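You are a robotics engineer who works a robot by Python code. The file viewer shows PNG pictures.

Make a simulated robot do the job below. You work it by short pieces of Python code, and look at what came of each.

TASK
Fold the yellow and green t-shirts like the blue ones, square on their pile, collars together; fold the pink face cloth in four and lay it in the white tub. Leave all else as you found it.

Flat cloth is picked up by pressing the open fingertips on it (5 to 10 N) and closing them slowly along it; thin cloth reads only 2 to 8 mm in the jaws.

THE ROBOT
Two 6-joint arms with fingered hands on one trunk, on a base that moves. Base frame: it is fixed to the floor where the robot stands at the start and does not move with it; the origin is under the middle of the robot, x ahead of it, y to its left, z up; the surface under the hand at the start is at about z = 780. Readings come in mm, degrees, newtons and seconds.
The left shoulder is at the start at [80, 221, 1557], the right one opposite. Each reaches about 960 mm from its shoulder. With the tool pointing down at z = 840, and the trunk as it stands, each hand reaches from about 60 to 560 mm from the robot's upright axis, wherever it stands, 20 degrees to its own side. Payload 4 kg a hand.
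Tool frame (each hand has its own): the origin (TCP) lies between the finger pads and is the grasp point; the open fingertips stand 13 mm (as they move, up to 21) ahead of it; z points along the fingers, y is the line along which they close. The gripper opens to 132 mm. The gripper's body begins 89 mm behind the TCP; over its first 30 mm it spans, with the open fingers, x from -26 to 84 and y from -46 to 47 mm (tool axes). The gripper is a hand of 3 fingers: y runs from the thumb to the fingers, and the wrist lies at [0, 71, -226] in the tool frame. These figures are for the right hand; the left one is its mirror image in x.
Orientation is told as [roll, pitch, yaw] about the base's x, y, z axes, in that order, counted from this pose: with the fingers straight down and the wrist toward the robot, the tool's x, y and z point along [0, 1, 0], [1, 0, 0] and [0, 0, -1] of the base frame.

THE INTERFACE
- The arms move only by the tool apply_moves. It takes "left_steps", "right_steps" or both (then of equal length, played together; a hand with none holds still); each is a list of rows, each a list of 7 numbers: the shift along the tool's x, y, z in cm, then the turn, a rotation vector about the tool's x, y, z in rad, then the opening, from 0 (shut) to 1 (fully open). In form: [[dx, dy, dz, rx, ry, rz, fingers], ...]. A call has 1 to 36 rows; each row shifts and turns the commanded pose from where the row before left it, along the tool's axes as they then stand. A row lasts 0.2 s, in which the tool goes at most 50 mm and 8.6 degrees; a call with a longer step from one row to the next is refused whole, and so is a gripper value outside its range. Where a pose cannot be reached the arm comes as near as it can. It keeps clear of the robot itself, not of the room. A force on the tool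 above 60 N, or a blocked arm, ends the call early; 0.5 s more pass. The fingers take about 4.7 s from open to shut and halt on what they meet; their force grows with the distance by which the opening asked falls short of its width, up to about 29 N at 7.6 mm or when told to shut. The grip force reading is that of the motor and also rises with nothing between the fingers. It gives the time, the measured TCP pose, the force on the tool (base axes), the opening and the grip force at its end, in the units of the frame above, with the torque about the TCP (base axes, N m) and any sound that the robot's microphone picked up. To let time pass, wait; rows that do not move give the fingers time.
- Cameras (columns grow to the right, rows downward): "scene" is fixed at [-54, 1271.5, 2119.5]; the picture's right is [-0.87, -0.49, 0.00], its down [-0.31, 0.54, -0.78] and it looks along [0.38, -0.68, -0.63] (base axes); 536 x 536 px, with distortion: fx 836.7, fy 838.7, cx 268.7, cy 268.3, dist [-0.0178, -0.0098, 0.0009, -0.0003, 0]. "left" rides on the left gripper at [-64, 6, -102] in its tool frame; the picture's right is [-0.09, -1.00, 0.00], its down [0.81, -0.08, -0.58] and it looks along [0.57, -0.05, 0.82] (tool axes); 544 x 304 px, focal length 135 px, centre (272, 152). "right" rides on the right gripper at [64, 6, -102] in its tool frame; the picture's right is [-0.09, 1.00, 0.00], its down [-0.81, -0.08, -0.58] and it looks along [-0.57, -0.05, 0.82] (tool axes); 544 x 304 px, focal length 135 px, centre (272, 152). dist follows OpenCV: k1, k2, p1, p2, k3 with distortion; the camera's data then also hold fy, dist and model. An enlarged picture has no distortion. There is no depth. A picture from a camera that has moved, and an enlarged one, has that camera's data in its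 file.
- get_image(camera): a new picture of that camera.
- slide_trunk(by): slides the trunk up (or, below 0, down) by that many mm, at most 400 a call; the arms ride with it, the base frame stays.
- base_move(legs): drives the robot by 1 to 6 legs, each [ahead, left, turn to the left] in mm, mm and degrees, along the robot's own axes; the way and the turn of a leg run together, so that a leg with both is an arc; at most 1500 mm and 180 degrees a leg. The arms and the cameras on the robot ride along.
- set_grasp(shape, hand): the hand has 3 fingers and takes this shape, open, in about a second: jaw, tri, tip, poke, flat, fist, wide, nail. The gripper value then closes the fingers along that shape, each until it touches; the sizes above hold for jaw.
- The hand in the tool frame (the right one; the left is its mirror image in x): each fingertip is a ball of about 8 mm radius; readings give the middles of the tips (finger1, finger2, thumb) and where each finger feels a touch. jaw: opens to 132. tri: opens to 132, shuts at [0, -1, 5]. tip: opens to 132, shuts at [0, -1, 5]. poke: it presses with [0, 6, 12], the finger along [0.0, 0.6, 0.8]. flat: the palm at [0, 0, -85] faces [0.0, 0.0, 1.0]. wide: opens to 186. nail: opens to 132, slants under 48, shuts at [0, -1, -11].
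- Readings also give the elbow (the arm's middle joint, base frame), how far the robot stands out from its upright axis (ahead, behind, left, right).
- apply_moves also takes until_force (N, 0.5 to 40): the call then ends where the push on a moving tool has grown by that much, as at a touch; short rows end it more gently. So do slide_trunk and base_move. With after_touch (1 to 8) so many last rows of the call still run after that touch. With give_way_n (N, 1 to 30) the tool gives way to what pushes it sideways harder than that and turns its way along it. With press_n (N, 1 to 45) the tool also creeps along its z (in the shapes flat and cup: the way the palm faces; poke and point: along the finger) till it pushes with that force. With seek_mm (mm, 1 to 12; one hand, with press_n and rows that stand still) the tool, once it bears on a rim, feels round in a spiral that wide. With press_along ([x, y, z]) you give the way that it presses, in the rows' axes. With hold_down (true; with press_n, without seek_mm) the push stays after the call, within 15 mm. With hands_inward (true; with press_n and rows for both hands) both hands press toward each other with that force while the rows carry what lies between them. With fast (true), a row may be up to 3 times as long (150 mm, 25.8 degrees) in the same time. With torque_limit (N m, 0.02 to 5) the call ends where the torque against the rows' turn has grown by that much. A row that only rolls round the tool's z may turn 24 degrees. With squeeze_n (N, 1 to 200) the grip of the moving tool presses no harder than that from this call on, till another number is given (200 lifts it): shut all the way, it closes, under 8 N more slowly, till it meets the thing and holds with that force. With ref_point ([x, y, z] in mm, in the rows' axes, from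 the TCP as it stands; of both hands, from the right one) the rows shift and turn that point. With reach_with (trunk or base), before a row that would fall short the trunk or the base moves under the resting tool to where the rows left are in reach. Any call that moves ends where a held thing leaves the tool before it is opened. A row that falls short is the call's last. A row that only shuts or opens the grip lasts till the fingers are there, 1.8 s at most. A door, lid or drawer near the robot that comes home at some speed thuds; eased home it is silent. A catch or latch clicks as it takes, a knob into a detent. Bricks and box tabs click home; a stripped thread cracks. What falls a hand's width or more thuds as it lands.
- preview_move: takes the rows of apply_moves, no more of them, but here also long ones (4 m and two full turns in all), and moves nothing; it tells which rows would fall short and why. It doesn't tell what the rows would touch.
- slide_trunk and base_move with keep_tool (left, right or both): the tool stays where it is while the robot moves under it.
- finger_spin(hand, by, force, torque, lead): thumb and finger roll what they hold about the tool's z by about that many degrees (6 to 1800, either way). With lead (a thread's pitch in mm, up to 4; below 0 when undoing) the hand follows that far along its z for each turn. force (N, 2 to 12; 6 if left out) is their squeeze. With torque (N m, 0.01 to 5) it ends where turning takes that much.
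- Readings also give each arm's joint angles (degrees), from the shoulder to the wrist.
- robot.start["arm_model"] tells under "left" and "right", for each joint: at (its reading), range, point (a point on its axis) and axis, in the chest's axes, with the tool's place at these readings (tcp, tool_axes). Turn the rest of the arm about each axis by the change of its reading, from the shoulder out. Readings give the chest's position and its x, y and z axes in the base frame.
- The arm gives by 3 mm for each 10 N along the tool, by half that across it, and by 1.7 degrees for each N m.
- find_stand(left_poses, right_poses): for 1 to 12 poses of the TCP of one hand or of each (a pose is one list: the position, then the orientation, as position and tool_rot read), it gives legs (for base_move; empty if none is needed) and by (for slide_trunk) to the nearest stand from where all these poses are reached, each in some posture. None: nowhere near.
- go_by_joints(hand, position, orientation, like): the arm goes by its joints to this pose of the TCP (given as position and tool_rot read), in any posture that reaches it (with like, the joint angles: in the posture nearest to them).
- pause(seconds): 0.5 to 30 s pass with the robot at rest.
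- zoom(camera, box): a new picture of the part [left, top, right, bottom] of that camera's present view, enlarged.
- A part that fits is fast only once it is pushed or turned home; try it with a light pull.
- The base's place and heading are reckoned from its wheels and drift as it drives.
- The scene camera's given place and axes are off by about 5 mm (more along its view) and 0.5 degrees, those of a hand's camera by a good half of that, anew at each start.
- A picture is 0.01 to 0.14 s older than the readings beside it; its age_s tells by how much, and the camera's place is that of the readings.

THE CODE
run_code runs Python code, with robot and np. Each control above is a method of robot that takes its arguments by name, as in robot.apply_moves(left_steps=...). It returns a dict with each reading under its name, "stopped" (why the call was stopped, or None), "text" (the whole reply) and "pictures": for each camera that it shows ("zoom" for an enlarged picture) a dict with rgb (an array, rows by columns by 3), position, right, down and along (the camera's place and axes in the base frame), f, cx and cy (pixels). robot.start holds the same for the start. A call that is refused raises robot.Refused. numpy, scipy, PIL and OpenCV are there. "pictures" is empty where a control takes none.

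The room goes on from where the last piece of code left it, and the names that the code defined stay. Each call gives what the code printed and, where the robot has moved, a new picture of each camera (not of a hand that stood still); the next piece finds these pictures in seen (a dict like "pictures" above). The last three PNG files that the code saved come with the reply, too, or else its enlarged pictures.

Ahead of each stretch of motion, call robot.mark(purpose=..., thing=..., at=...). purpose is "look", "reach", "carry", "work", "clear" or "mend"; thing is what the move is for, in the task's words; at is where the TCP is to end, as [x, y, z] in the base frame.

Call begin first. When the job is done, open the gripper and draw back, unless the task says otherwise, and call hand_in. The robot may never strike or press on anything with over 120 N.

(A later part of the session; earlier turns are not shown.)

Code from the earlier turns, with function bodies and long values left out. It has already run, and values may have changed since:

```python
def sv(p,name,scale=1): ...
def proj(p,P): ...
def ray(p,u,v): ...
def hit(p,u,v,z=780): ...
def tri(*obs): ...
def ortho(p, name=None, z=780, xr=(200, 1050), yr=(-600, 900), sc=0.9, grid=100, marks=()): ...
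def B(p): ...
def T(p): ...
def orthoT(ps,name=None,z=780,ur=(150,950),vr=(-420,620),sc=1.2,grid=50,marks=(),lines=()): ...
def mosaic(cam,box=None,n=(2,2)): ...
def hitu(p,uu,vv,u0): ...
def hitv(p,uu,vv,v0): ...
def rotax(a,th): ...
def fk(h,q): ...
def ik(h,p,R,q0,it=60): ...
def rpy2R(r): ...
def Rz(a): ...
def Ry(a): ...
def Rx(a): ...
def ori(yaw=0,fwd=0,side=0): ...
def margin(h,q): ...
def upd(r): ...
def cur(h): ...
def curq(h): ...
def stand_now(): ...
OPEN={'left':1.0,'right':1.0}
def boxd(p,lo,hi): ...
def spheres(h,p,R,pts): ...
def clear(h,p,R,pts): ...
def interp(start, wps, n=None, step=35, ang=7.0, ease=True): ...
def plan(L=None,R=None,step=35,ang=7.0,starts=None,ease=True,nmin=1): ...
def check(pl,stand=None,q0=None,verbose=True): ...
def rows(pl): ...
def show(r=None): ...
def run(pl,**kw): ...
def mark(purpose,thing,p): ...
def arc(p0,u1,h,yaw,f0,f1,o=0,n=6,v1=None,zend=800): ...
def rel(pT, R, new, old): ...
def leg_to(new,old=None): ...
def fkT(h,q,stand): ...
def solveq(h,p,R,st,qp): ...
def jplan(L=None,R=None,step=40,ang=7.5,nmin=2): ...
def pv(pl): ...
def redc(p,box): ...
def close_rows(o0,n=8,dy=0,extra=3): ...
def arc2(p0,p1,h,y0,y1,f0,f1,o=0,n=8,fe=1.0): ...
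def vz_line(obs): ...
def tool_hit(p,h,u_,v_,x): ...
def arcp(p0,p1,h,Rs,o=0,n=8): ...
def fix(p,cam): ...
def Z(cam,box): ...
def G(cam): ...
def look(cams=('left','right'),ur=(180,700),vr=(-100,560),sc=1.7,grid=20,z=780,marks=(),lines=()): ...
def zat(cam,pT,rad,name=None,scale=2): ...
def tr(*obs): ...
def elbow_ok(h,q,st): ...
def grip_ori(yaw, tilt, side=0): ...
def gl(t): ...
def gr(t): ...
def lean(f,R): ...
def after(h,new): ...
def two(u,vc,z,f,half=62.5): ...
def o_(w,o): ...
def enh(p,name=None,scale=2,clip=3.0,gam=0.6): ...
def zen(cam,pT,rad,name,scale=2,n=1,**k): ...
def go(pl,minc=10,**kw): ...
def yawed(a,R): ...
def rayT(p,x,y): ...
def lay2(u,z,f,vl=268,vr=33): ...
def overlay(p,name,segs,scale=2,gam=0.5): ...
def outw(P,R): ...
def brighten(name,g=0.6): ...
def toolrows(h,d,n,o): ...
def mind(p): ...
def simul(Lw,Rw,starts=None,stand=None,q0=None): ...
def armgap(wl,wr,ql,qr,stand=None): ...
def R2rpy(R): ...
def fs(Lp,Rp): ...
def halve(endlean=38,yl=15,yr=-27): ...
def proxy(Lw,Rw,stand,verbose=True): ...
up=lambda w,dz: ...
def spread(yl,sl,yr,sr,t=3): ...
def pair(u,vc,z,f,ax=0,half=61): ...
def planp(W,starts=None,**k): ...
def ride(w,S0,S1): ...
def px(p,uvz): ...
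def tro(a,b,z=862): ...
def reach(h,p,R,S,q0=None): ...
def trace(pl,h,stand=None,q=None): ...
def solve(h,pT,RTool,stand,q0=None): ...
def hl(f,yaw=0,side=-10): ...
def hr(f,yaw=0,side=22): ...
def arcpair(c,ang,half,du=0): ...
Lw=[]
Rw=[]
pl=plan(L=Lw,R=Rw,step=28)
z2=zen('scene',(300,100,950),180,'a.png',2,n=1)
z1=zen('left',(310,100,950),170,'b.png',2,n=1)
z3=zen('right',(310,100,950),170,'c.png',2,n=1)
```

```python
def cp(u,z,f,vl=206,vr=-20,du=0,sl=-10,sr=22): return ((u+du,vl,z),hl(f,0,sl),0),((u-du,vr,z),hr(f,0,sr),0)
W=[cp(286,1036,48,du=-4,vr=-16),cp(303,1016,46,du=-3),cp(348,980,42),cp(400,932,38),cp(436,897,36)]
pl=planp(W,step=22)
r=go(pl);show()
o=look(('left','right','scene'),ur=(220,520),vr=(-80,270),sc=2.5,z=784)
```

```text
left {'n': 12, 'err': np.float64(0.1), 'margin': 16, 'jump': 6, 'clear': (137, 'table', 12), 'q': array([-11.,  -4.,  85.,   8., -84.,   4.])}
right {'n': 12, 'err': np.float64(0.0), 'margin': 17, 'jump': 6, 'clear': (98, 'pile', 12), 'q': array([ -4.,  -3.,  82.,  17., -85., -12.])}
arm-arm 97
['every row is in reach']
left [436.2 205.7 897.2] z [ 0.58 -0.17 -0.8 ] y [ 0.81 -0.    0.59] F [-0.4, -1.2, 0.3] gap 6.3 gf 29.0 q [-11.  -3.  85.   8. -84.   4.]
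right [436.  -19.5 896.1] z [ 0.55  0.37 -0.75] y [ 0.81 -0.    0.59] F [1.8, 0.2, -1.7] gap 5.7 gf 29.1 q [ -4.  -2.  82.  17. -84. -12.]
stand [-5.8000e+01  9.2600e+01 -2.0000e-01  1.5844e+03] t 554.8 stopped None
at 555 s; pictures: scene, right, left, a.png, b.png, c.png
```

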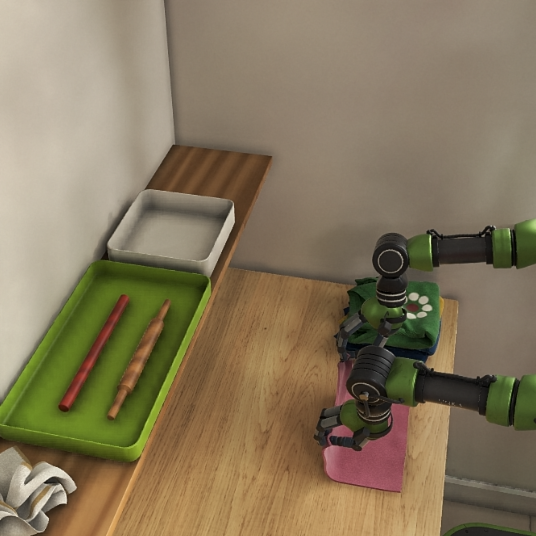

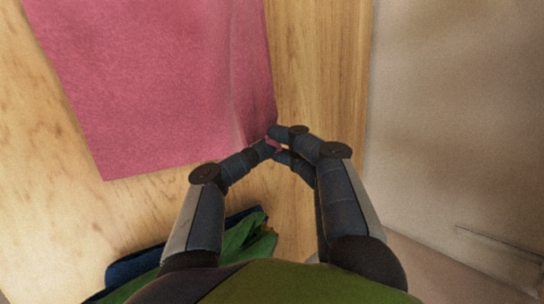

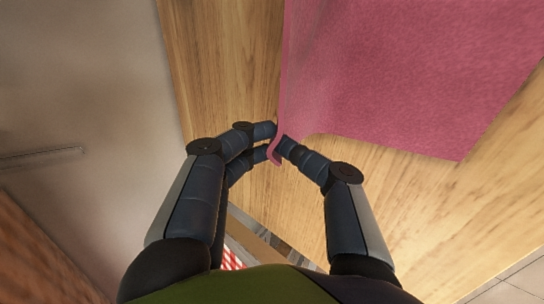

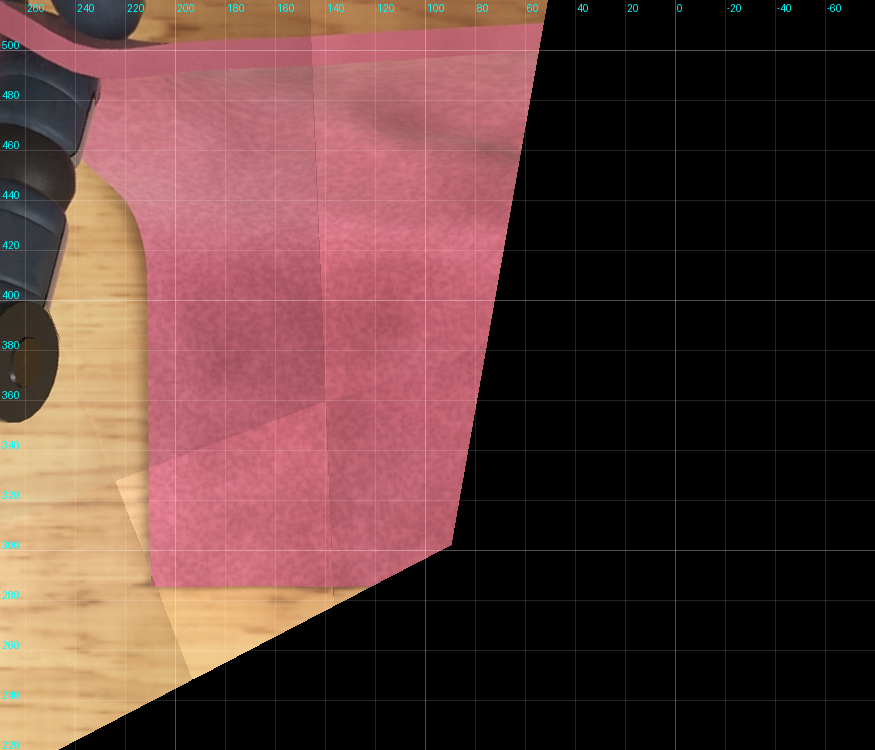

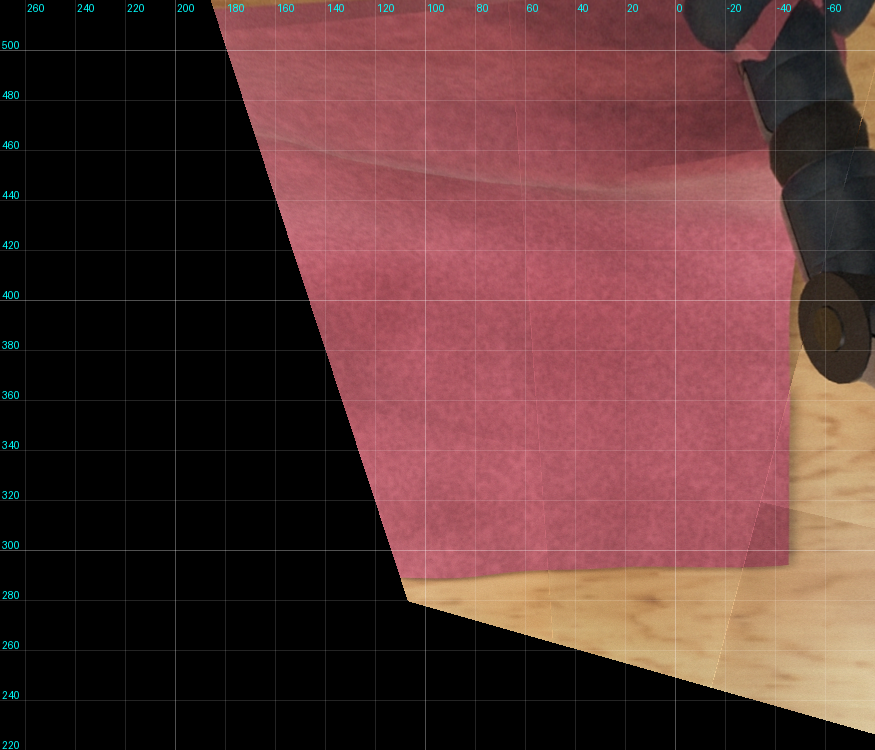

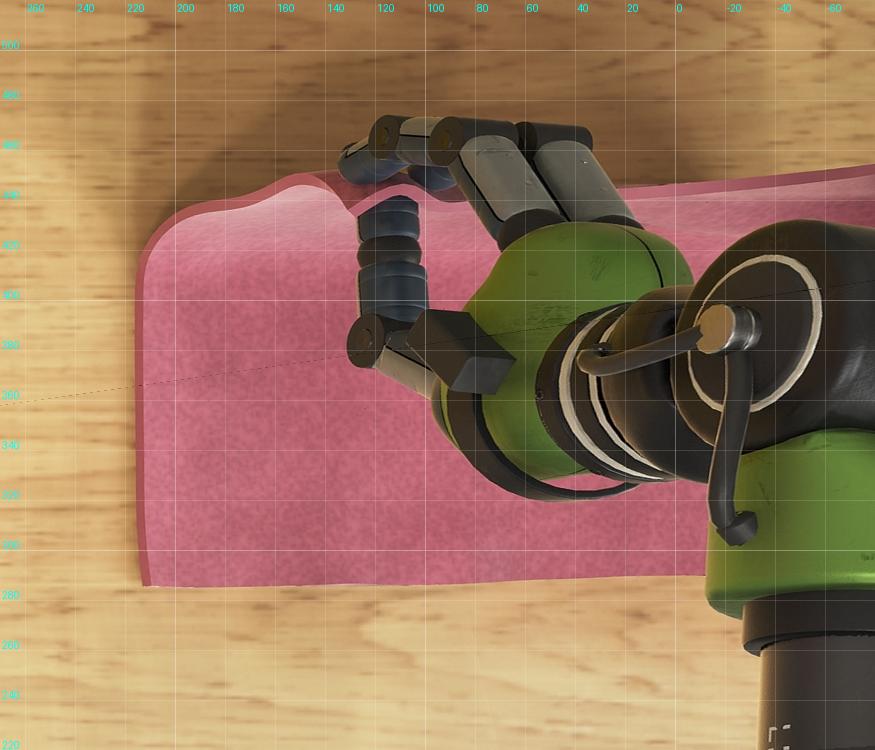

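```python
W=[cp(400,892,42,vl=200,vr=-27,du=-1),cp(347,862,48,vl=196,vr=-32,du=-1.5),cp(315,828,51,vl=194,vr=-35,du=-1.5),cp(304,812,51,vl=193,vr=-36,du=-1.5)]
pl=planp(W,step=22)
mark('work','pink face cloth',(302,193,812))
r=go(pl);show()
o=look(('left','right'),ur=(240,460),vr=(-80,270),sc=2.8,z=790)
z2=zen('scene',(340,170,795),90,'c.png',2,n=1)
```

```text
left {'n': 9, 'err': np.float64(0.2), 'margin': 31, 'jump': 6, 'clear': (41, 'table', 9), 'q': array([-28., -21.,  79.,   3., -45.,  19.])}
right {'n': 9, 'err': np.float64(0.2), 'margin': 31, 'jump': 5, 'clear': (20, 'pile', 9), 'q': array([ -3., -21.,  77.,  22., -49., -26.])}
arm-arm 113
['every row is in reach']
left [302.6 192.5 812.5] z [ 0.77 -0.17 -0.62] y [0.63 0.   0.78] F [0.7, -3.1, 1.0] gap 6.3 gf 28.8 q [-27. -21.  79.   3. -45.  18.]
right [305.  -36.2 813.2] z [ 0.72  0.38 -0.59] y [0.63 0.   0.77] F [0.9, 2.6, 0.0] gap 5.4 gf 28.5 q [ -3. -20.  77.  22. -49. -26.]
stand [-5.8000e+01  9.2600e+01 -2.0000e-01  1.5844e+03] t 557.2 stopped None
at 557 s; pictures: scene, right, left, a.png, b.png, c.png
```

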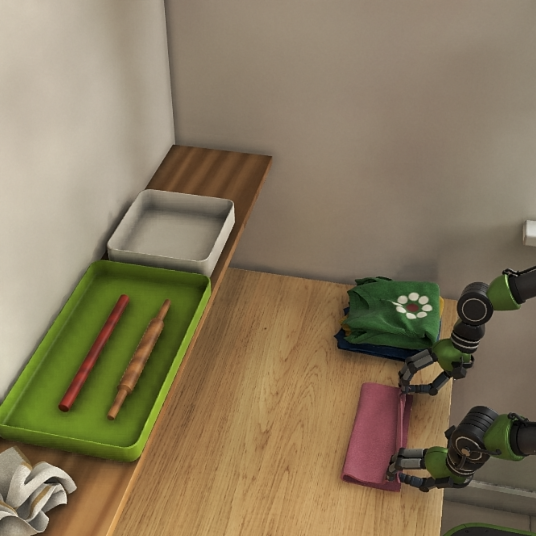

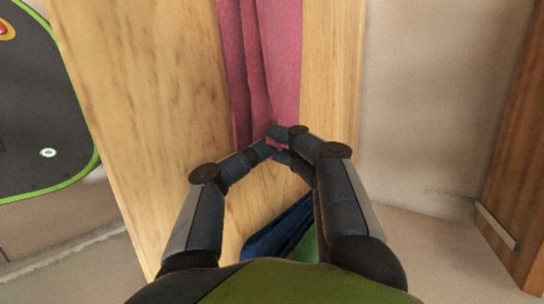

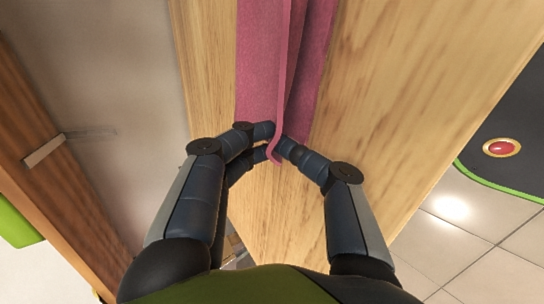

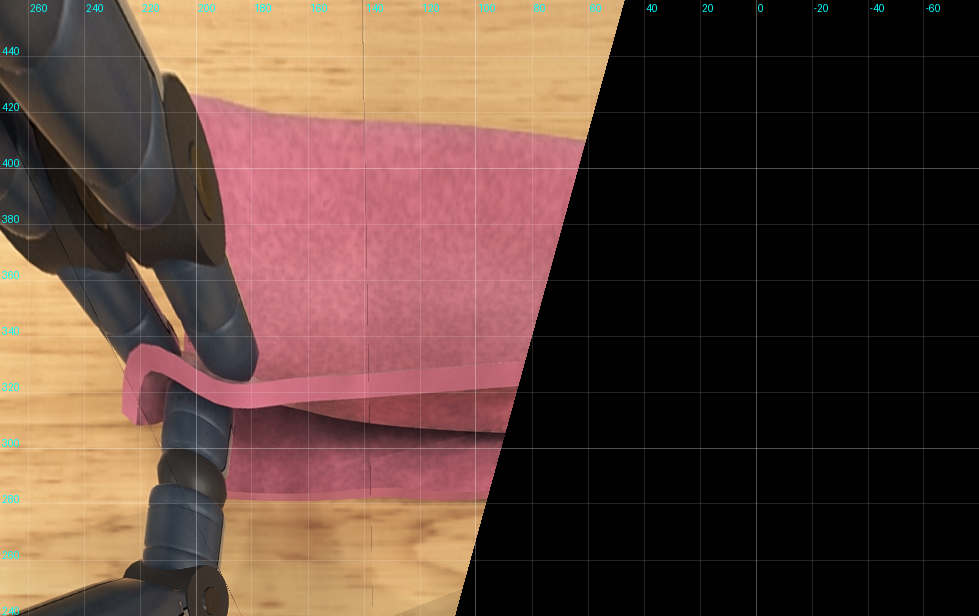

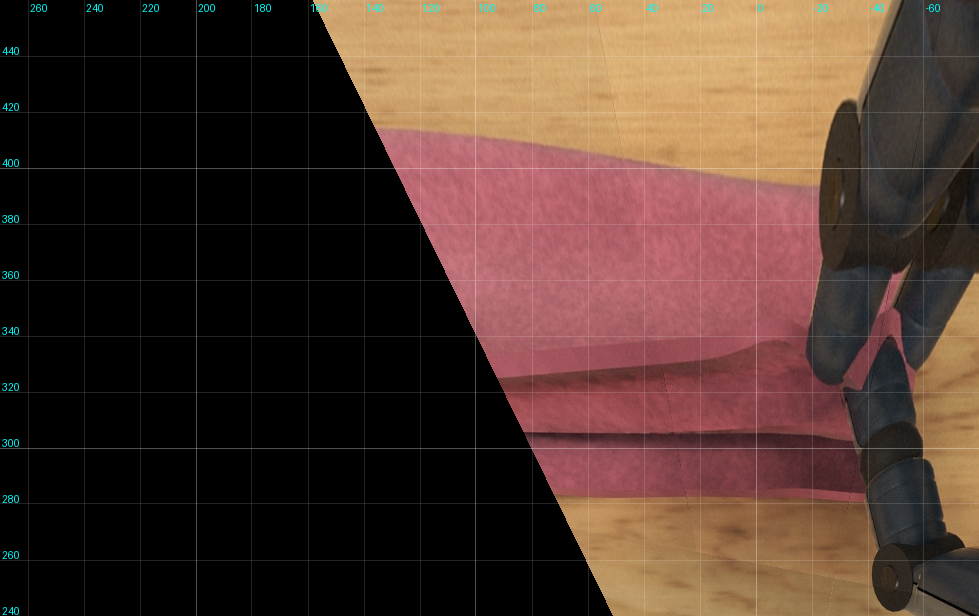

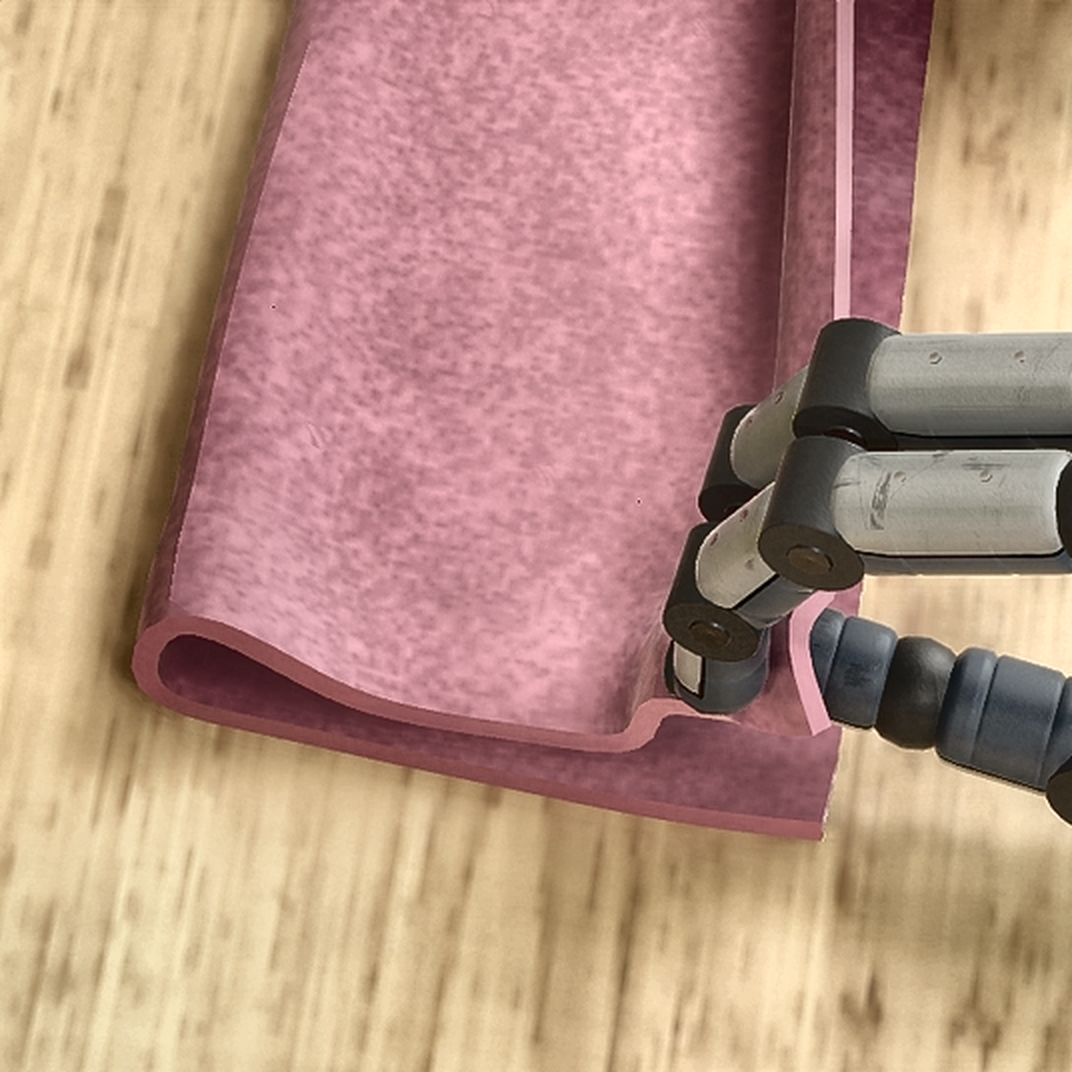

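```python
o=look(('scene',),ur=(240,460),vr=(-80,270),sc=2.8,z=790)
z2=zen('scene',(340,-10,795),80,'c.png',2,n=2)
z3=zen('right',(320,-10,795),60,'b.png',2,n=2)
```

```text
at 557 s; pictures: a.png, c.png, b.png
```

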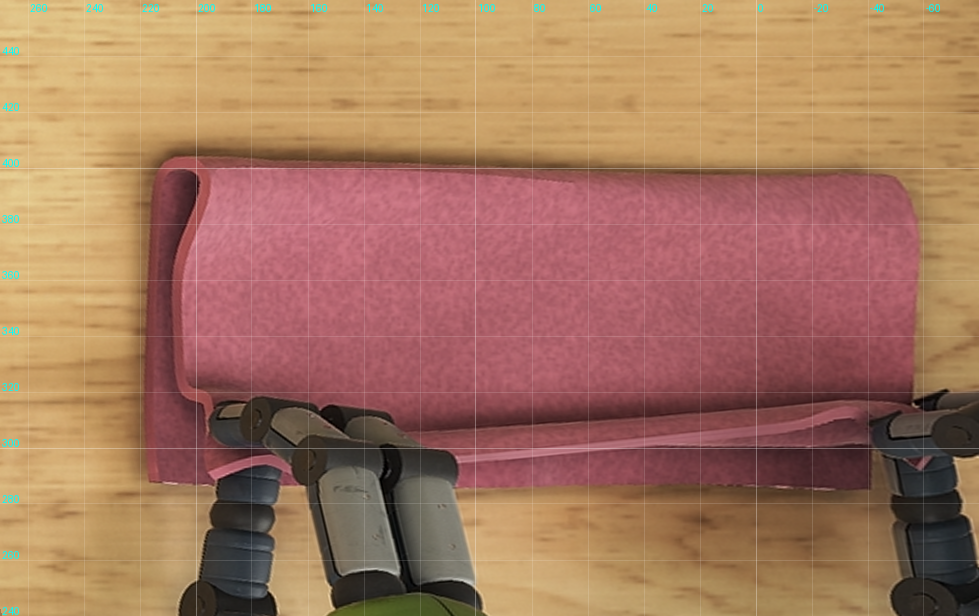

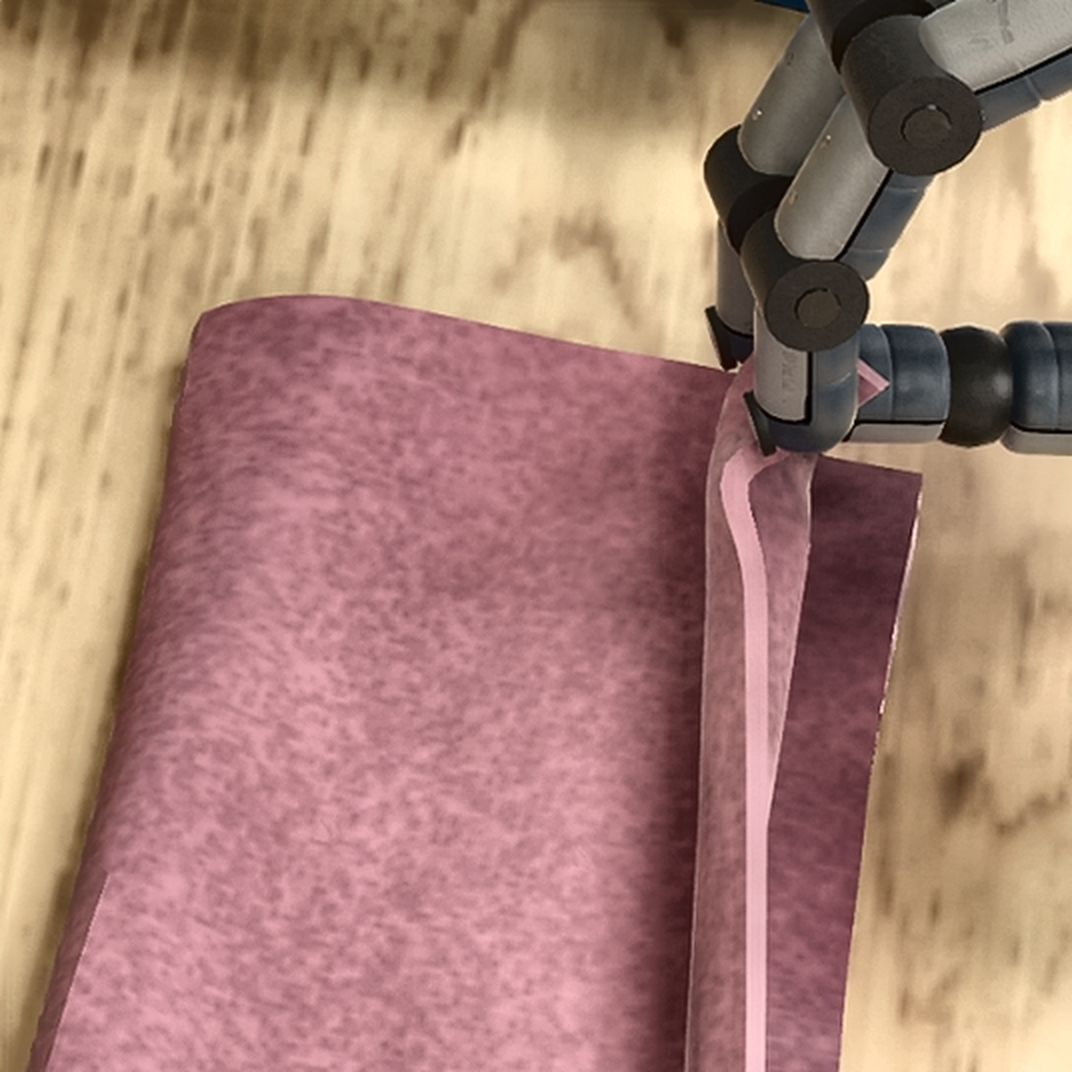

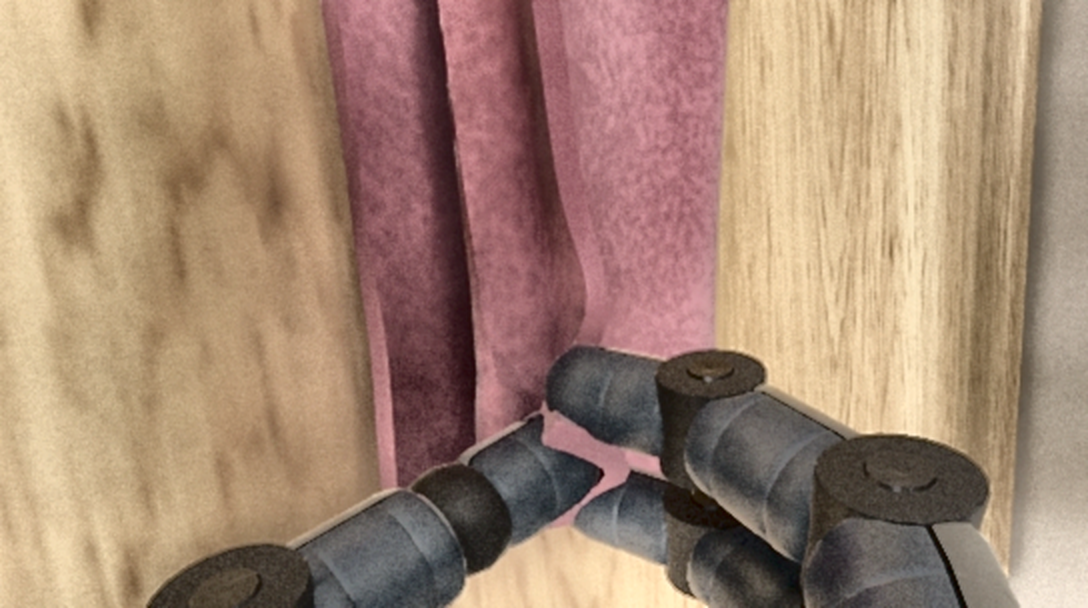

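```python
mark('mend','pink face cloth',(320,196,810))
W=[cp(350,852,49,vl=195,vr=-31),cp(408,890,44,vl=196,vr=-30),cp(432,890,42,vl=197,vr=-29)]
pl=planp(W,step=25);r=go(pl)
W=[cp(408,884,46,vl=197,vr=-29),cp(380,862,50,vl=197,vr=-29),cp(348,835,52,vl=197,vr=-29),cp(320,810,52,vl=197,vr=-29)]
pl=planp(W,step=18);r=go(pl);show()
o=look(('scene',),ur=(240,460),vr=(-80,270),sc=2.8,z=790)
z2=zen('scene',(340,170,795),90,'c.png',2,n=1)
```

```text
left {'n': 8, 'err': np.float64(0.1), 'margin': 40, 'jump': 6, 'clear': (42, 'table', 0), 'q': array([-14.,  -7.,  85.,   7., -75.,   6.])}
right {'n': 8, 'err': np.float64(0.0), 'margin': 38, 'jump': 5, 'clear': (21, 'pile', 0), 'q': array([ -3.,  -6.,  83.,  17., -77., -16.])}
arm-arm 114
['every row is in reach']
left {'n': 9, 'err': np.float64(0.1), 'margin': 40, 'jump': 5, 'clear': (38, 'table', 9), 'q': array([-25., -19.,  76.,   3., -44.,  16.])}
right {'n': 9, 'err': np.float64(0.1), 'margin': 38, 'jump': 5, 'clear': (22, 'pile', 9), 'q': array([ -5., -19.,  75.,  22., -47., -25.])}
arm-arm 114
['every row is in reach']
left [320.1 196.6 810. ] z [ 0.77 -0.17 -0.61] y [0.62 0.   0.78] F [0.0, -1.3, 0.8] gap 6.3 gf 29.1 q [-24. -19.  77.   3. -44.  15.]
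right [319.7 -29.2 809.3] z [ 0.73  0.38 -0.57] y [ 0.62 -0.    0.79] F [1.9, 1.2, -0.3] gap 5.4 gf 28.7 q [ -5. -18.  74.  22. -47. -25.]
stand [-5.8000e+01  9.2600e+01 -2.0000e-01  1.5844e+03] t 561.7 stopped None
at 562 s; pictures: scene, right, left, a.png, c.png
```

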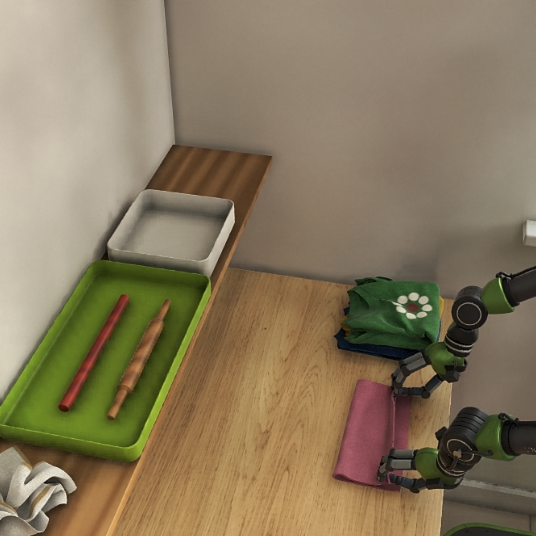

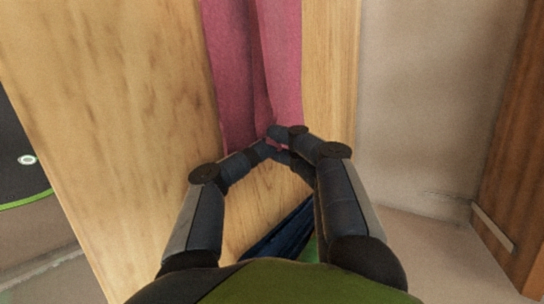

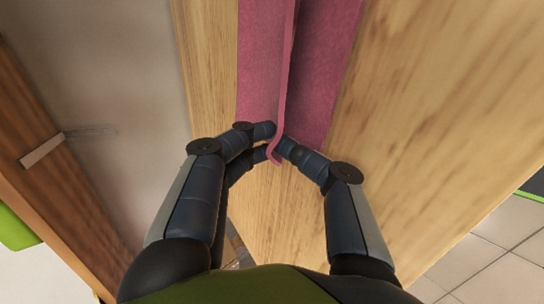

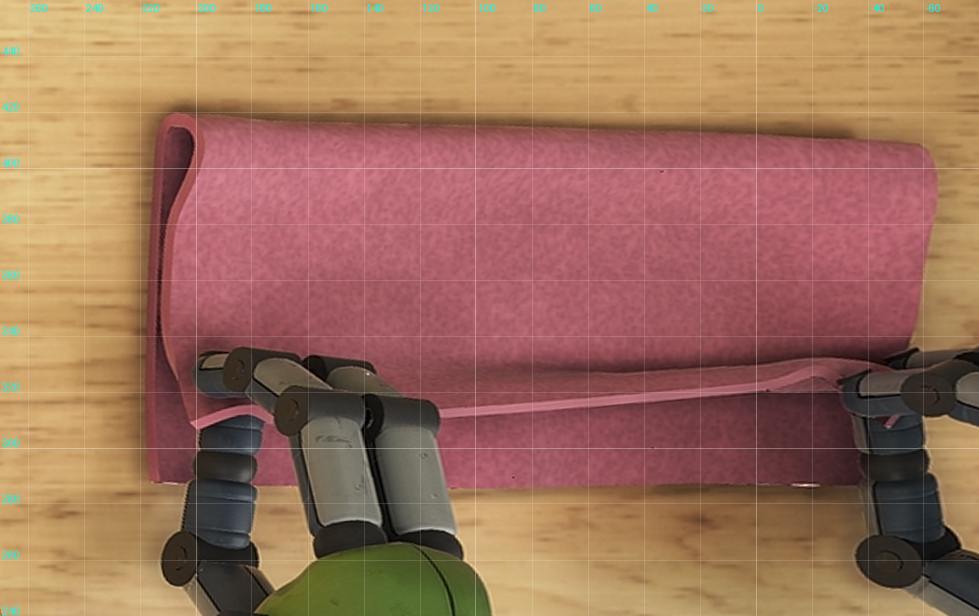

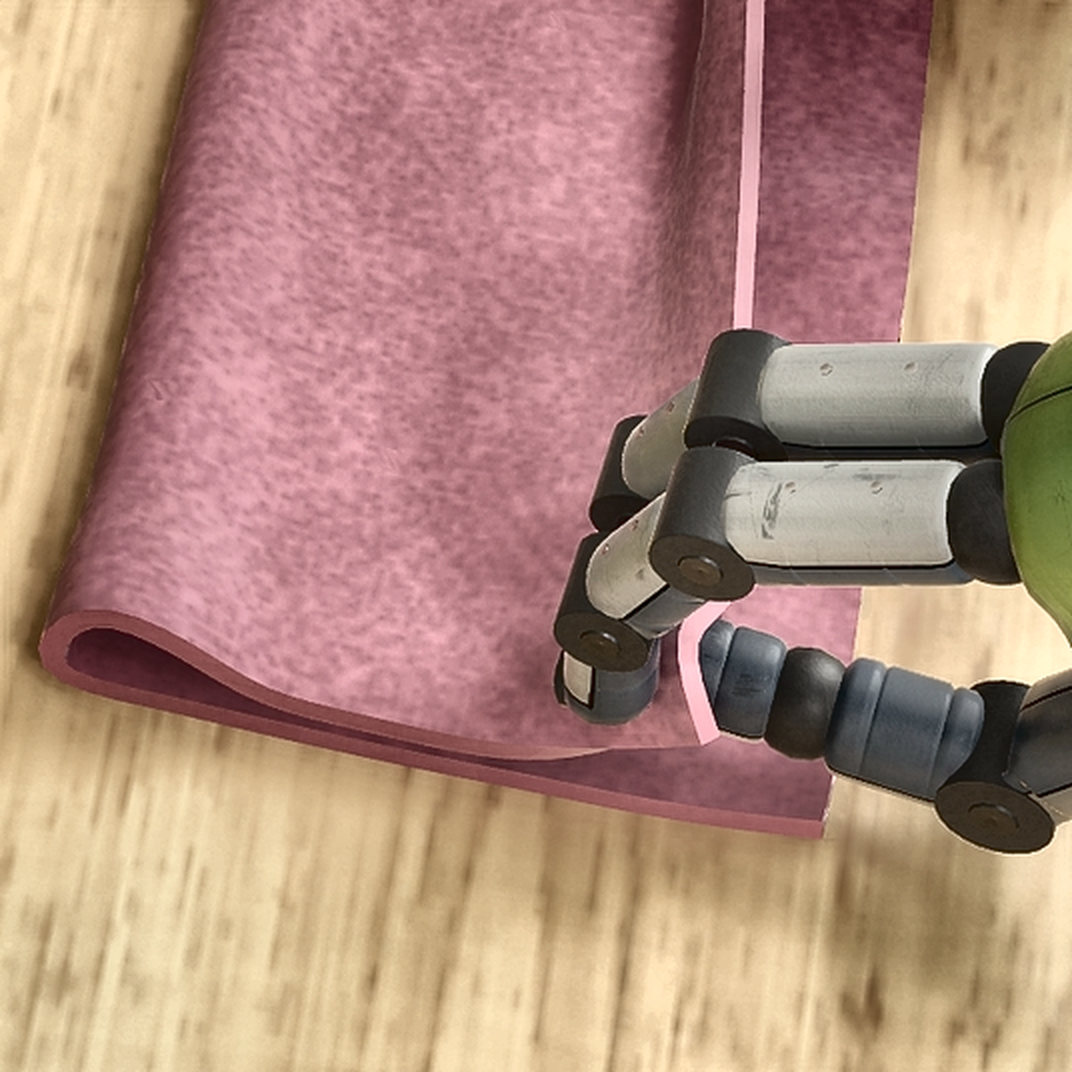

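```python
pl=plan(L=[((308,196,809),hl(52),0)],R=[((319,-30,809),hr(52),0)],step=8);r=go(pl)
mark('clear','pink face cloth',(262,215,850))
Pl,Rl=cur('left');Pr,Rr=cur('right')
pl=plan(L=[(Pl+Rl[:,1]*10,Rl,0.22)],R=[(Pr+Rr[:,1]*10,Rr,0.22)],nmin=4);r=go(pl)
Pl,Rl=cur('left');Pr,Rr=cur('right')
pl=plan(L=[(Pl+np.array([-22,3,3]),Rl,0.25),((268,208,826),hl(48),0.27),((268,222,865),hl(36,20),0.3)],R=[(Pr+np.array([-24,-3,3]),Rr,0.25),((272,-36,826),hr(48,0,18),0.27),((268,-30,870),hr(38,0,12),0.3)],step=18)
r=go(pl);show()
o=look(('scene','left','right'),ur=(240,460),vr=(-80,270),sc=2.8,z=788)
```

```text
left {'n': 2, 'err': np.float64(0.1), 'margin': 46, 'jump': 1, 'clear': (37, 'table', 2), 'q': array([-27., -20.,  77.,   3., -43.,  18.])}
right {'n': 2, 'err': np.float64(0.0), 'margin': 47, 'jump': 0, 'clear': (20, 'pile', 2), 'q': array([ -5., -19.,  74.,  22., -47., -25.])}
arm-arm 114
['every row is in reach']
left {'n': 4, 'err': np.float64(0.0), 'margin': 46, 'jump': 1, 'clear': (38, 'table', 0), 'q': array([-26., -20.,  79.,   3., -45.,  17.])}
right {'n': 4, 'err': np.float64(0.0), 'margin': 47, 'jump': 1, 'clear': (20, 'pile', 0), 'q': array([ -5., -19.,  76.,  21., -48., -25.])}
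arm-arm 114
['every row is in reach']
left {'n': 8, 'err': np.float64(0.1), 'margin': 39, 'jump': 6, 'clear': (45, 'table', 0), 'q': array([ -9., -27.,  97.,  22., -72.,  12.])}
right {'n': 8, 'err': np.float64(0.1), 'margin': 39, 'jump': 7, 'clear': (23, 'pile', 0), 'q': array([-18., -27.,  98.,  10., -71.,   7.])}
arm-arm 114
['every row is in reach']
left [267.3 222.2 865.5] z [ 0.58 -0.18 -0.79] y [0.79 0.34 0.51] F [-0.3, -0.3, 0.3] gap 37.5 gf 0.0 q [ -8. -27.  97.  22. -72.  11.]
right [267.7 -30.1 870.7] z [ 0.6   0.2  -0.77] y [ 0.79 -0.    0.62] F [1.6, -0.3, -2.1] gap 36.6 gf 0.0 q [-18. -27.  98.  10. -72.   7.]
stand [-5.8000e+01  9.2600e+01 -2.0000e-01  1.5844e+03] t 566.3 stopped None
at 566 s; pictures: scene, right, left, a.png, b.png, c.png
```

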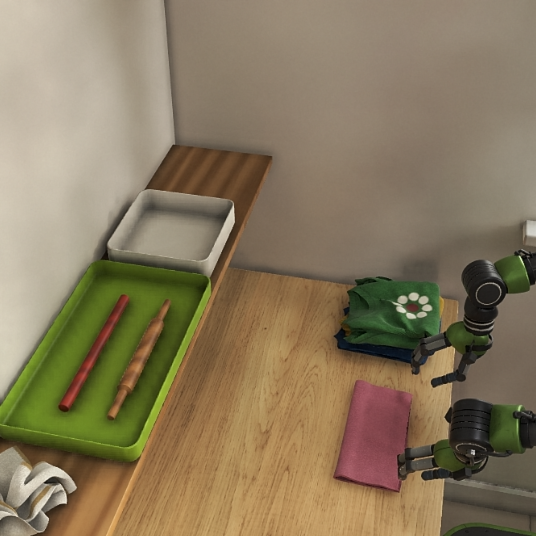

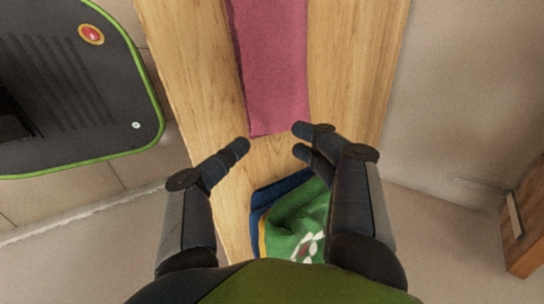

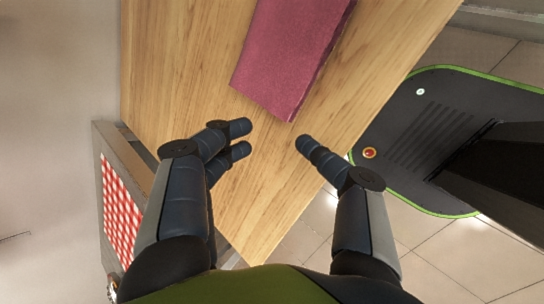

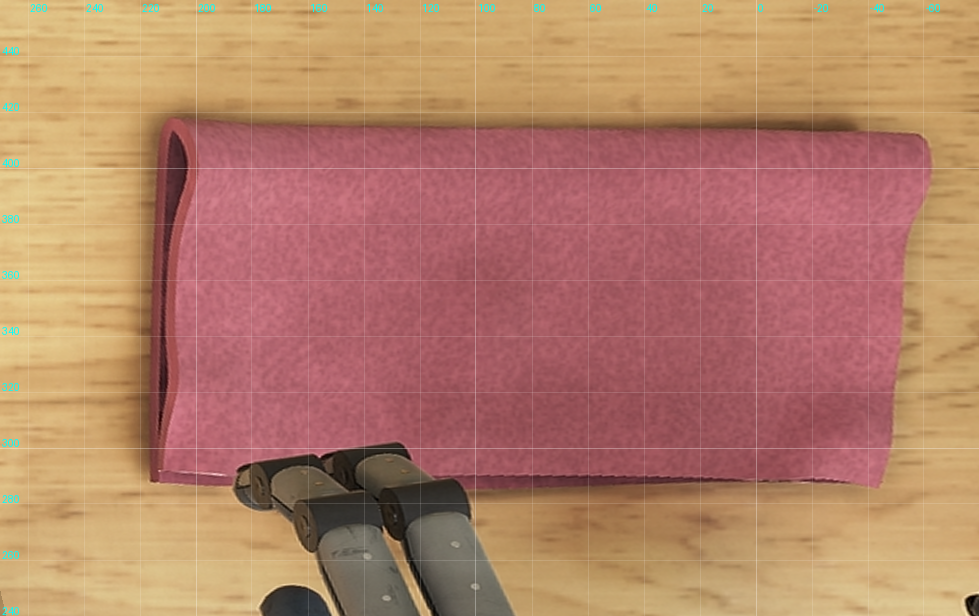

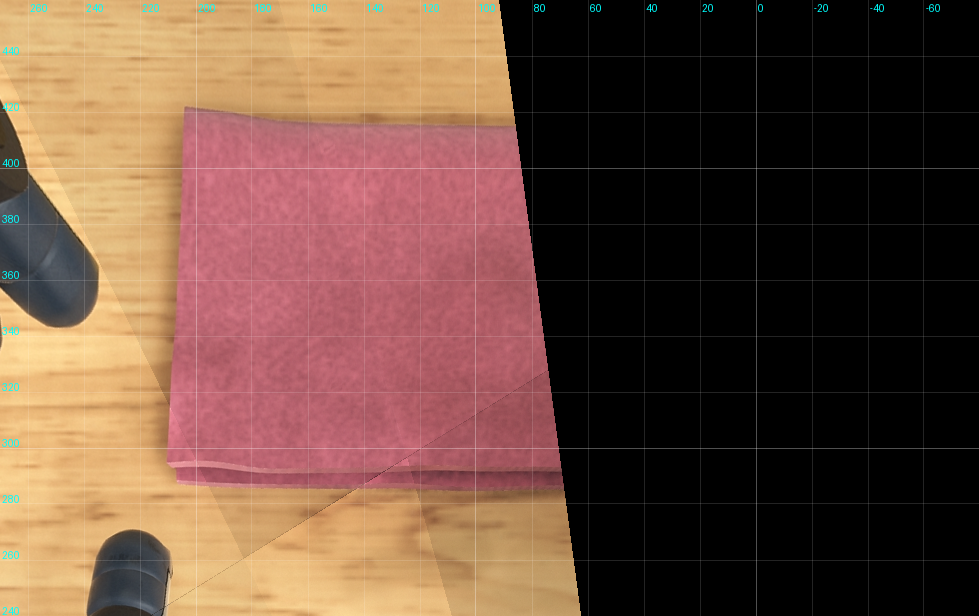

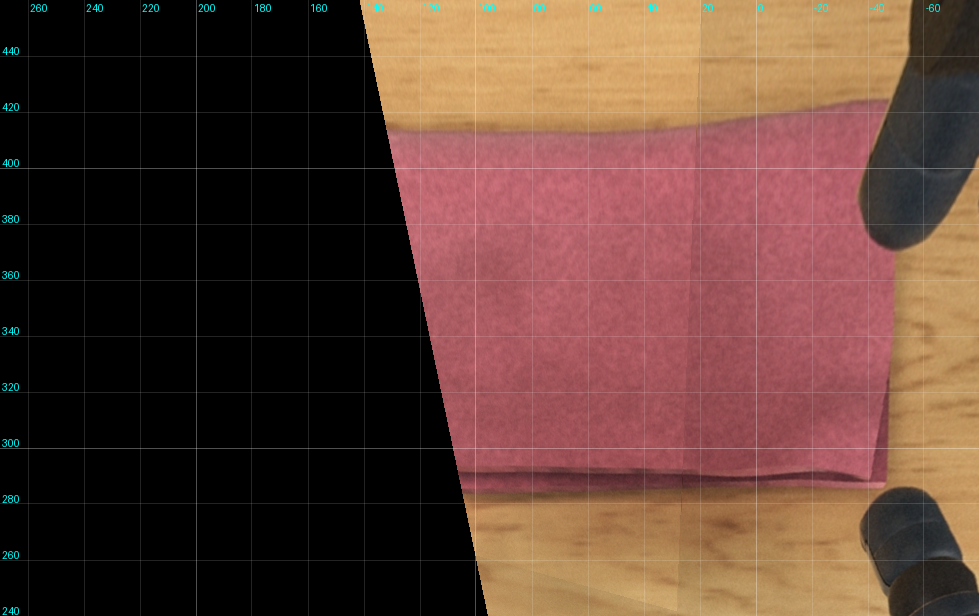

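```python
S6=(65,122,0,1584.4)
def rr(psi,ln,fw=0): return Ry(-fw)@grip_ori(psi,-ln)   # lean toward the thumb side by ln
F=[((346,-44,803),rr(-90,-5),0),((346,-30,830),rr(-90,5),0),((346,20,875),rr(-90,20),0),((346,80,890),rr(-90,32),0),((346,130,852),rr(-90,42),0),((346,172,815),rr(-90,46),0)]
q=np.array([0,-10,80,40,-80,90.])
for p,R,_ in F: 
    a=solve('right',np.array(p,float),R,S6,q);q=a[0];print(p,reach('right',p,R,S6,q),np.round(q))
print('carry')
Cw=[((350,92,803),rr(-90,-7),0),((350,110,860),rr(-86,10),0),((390,120,980),rr(-60,35),0),((480,110,1150),rr(-30,60),0),((575,90,1330),rr(0,82),0),((700,75,1335),rr(45,76),0),((788,70,1330),rr(86,70),0),((788,68,1255),rr(90,55),0),((788,30,1205),rr(90,45),0),((788,-13,1165),rr(90,35),0)]
for p,R,_ in Cw: 
    a=solve('right',np.array(p,float),R,S6,q);q=a[0];print(p,reach('right',p,R,S6,q),np.round(q))
```

```text
(346, -44, 803) e0 el80 p-77 c55table [ 10. -18.  80.  46. -77.  63.]
(346, -30, 830) e0 el90 p-70 c82table [ -5. -22.  90.  38. -70.  81.]
(346, 20, 875) e0 el97 p-68 c123table [-33. -19.  97.  18. -68. 118.]
(346, 80, 890) e0 el90 p-75 c133table [-50.  -9.  90.   5. -75. 139.]
(346, 130, 852) e0 el65 p-73 c89table [-59.   6.  65.  -1. -73. 149.]
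(346, 172, 815) e0 el32 p-60 c49table [-62.  22.  32.  -3. -60. 154.]
carry
(350, 92, 803) e0 el77 p-54 c55table [-25. -15.  77.  55. -54.  83.]
(350, 110, 860) e0 el90 p-60 c111table [-41. -13.  90.  27. -60. 117.]
(390, 120, 980) e0 el101 p-94 c221table [-53.  -5. 101.   5. -94. 114.]
(480, 110, 1150) e0 el118 p-113 c207shelf [ -56.   -2.  118.  -22. -113.   77.]
(575, 90, 1330) e0 el138 p-101 c187tub [ -41.   -2.  138.  -27. -101.   27.]
(700, 75, 1335) e0 el118 p-106 c123tub [  -4.   17.  118.   23. -106.  -28.]
(788, 70, 1330) e0 el67 p-110 c79wallB [   2.   48.   67.   32. -110.  -75.]
(788, 68, 1255) e0 el60 p-108 c61tub [  -2.   49.   60.   16. -108.  -83.]
(788, 30, 1205) e0 el57 p-105 c19tub [  -2.   48.   57.    5. -105.  -87.]
(788, -13, 1165) e0 el54 p-102 c-14tub [  -1.   47.   54.   -5. -102.  -90.]
at 566 s; pictures: none, as the robot has not moved
```

```python
mark('reach','pink face cloth',(346,-43,804))
r=upd(robot.base_move(legs=[leg_to((65,122,0))]));show()
Rw=[((370,-20,872),ori(-45,18,6),0.32),((347,-42,845),rr(-88,-2,2),0.3),((346,-43,824),rr(-90,-5),0.3)]
Lw=[((375,330,880),ori(40,28,-12),0.3),((360,400,895),ori(55,22,-14),0.3),((355,425,900),ori(60,20,-15),0.3)]
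pl,rs=simul(Lw,Rw)
r=go(pl);show()
o=look(('right','scene'),ur=(240,460),vr=(-100,250),sc=2.8,z=786)
```

```text
left [386.6 252.8 865.9] z [ 0.58 -0.17 -0.79] y [0.79 0.34 0.51] F [-0.1, 0.1, 0.8] gap 37.5 gf 0.1 q [ -8. -27.  97.  22. -72.  11.]
right [3.878e+02 7.000e-01 8.710e+02] z [ 0.6   0.21 -0.77] y [ 0.79 -0.    0.62] F [2.0, 0.0, -1.0] gap 36.6 gf 0.1 q [-18. -27.  98.  10. -72.   7.]
stand [ 6.2400e+01  1.2010e+02 -2.0000e-01  1.5844e+03] t 568.5 stopped None
left {'n': 17, 'err': np.float64(9.4), 'margin': 0, 'jump': 4, 'clear': (105, 'table', 0), 'q': array([  51.,  -15.,   93.,   30., -115.,    7.])}
right {'n': 17, 'err': np.float64(0.2), 'margin': 28, 'jump': 5, 'clear': (66, 'pile', 17), 'q': array([  9., -19.,  85.,  45., -79.,  67.])}
arm-arm 126
mind 119.0
left {'n': 17, 'err': np.float64(9.4), 'margin': 0, 'jump': 4, 'clear': (105, 'table', 0), 'q': array([  51.,  -15.,   93.,   30., -115.,    7.])}
right {'n': 17, 'err': np.float64(0.2), 'margin': 28, 'jump': 5, 'clear': (66, 'pile', 17), 'q': array([  9., -19.,  85.,  45., -79.,  67.])}
arm-arm 126
['every row is in reach']
left [357.2 423.9 897.8] z [ 0.34 -0.24 -0.91] y [ 0.47  0.88 -0.05] F [0.3, -0.1, 0.8] gap 37.5 gf 0.0 q [  49.  -15.   92.   31. -115.    8.]
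right [347.1 -42.5 824.1] z [-0.    0.09 -1.  ] y [-0.   -1.   -0.09] F [0.7, -0.3, 0.4] gap 38.1 gf 0.0 q [  9. -19.  85.  45. -79.  67.]
stand [ 6.2500e+01  1.2010e+02 -2.0000e-01  1.5844e+03] t 572.7 stopped None
at 573 s; pictures: scene, right, left, a.png, b.png
```

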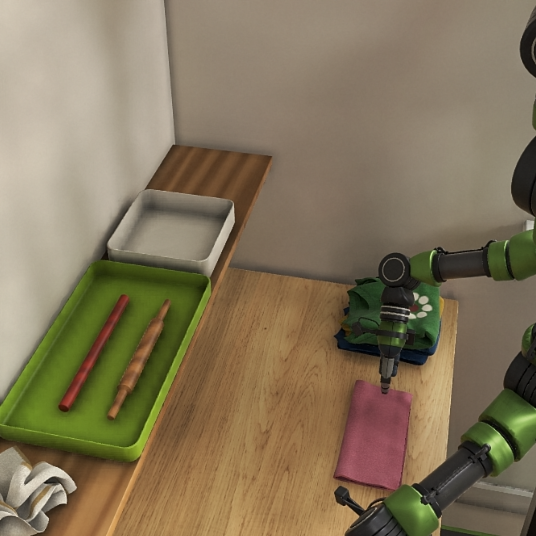

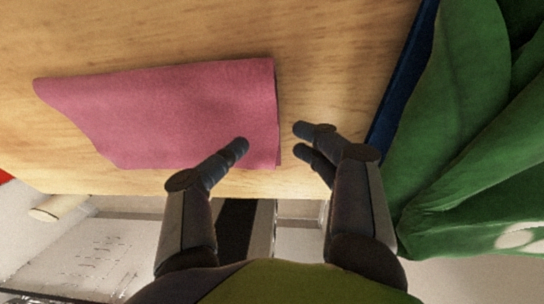

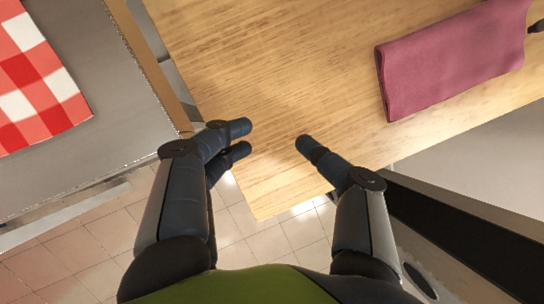

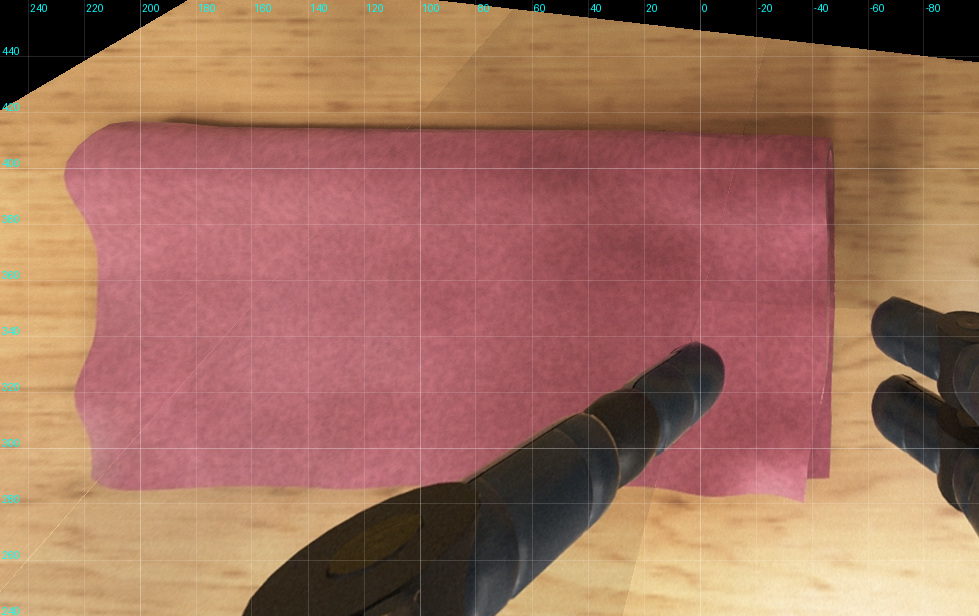

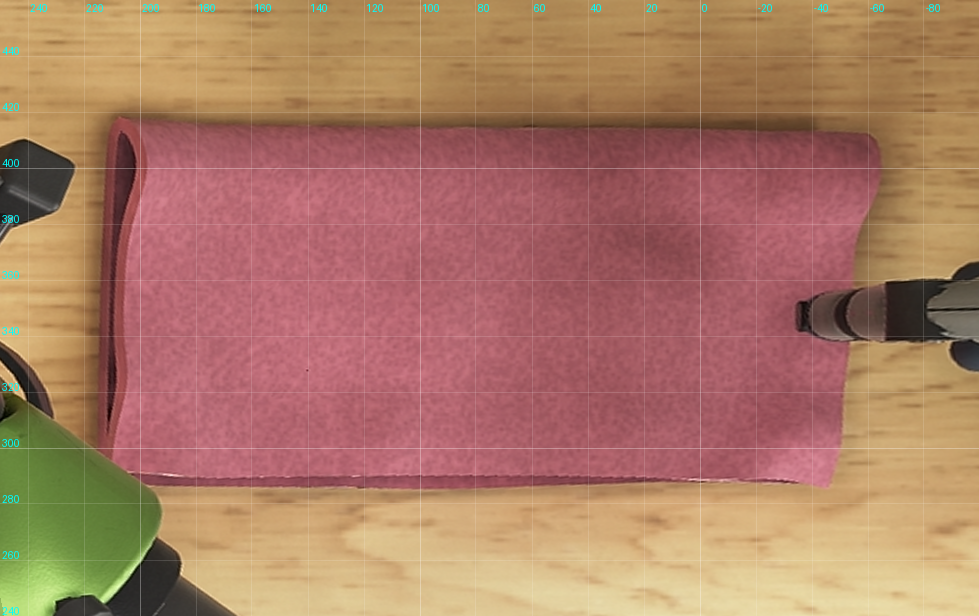

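```python
pl=plan(R=[((346,-44,805),rr(-90,-5),0.3)],step=12);r=go(pl)
R=[[0,0,0,0,0,0,.3]]*4+close_rows(.3,9,-13)
r=upd(robot.apply_moves(right_steps=R,press_n=7));OPEN['right']=0;show()
z3=zen('right',(346,-30,790),70,'b.png',2,n=2)
z2=zen('scene',(346,-20,795),90,'a.png',2,n=2)
```

```text
right {'n': 2, 'err': np.float64(0.2), 'margin': 36, 'jump': 2, 'clear': (57, 'pile', 2), 'q': array([  9., -18.,  80.,  46., -77.,  64.])}
['every row is in reach']
left [356.9 424.1 897.3] z [ 0.34 -0.24 -0.91] y [ 0.47  0.88 -0.05] F [0.4, 0.0, 0.8] gap 37.5 gf 0.0 q [  49.  -15.   92.   31. -115.    8.]
right [346.6 -30.3 798.4] z [ 0.01  0.08 -1.  ] y [-0.   -1.   -0.08] F [0.5, -0.3, 2.8] gap 1.2 gf 29.2 q [  5. -17.  79.  47. -73.  65.]
stand [ 6.2500e+01  1.2010e+02 -2.0000e-01  1.5844e+03] t 577.7 stopped None
at 578 s; pictures: scene, right, b.png, a.png
```

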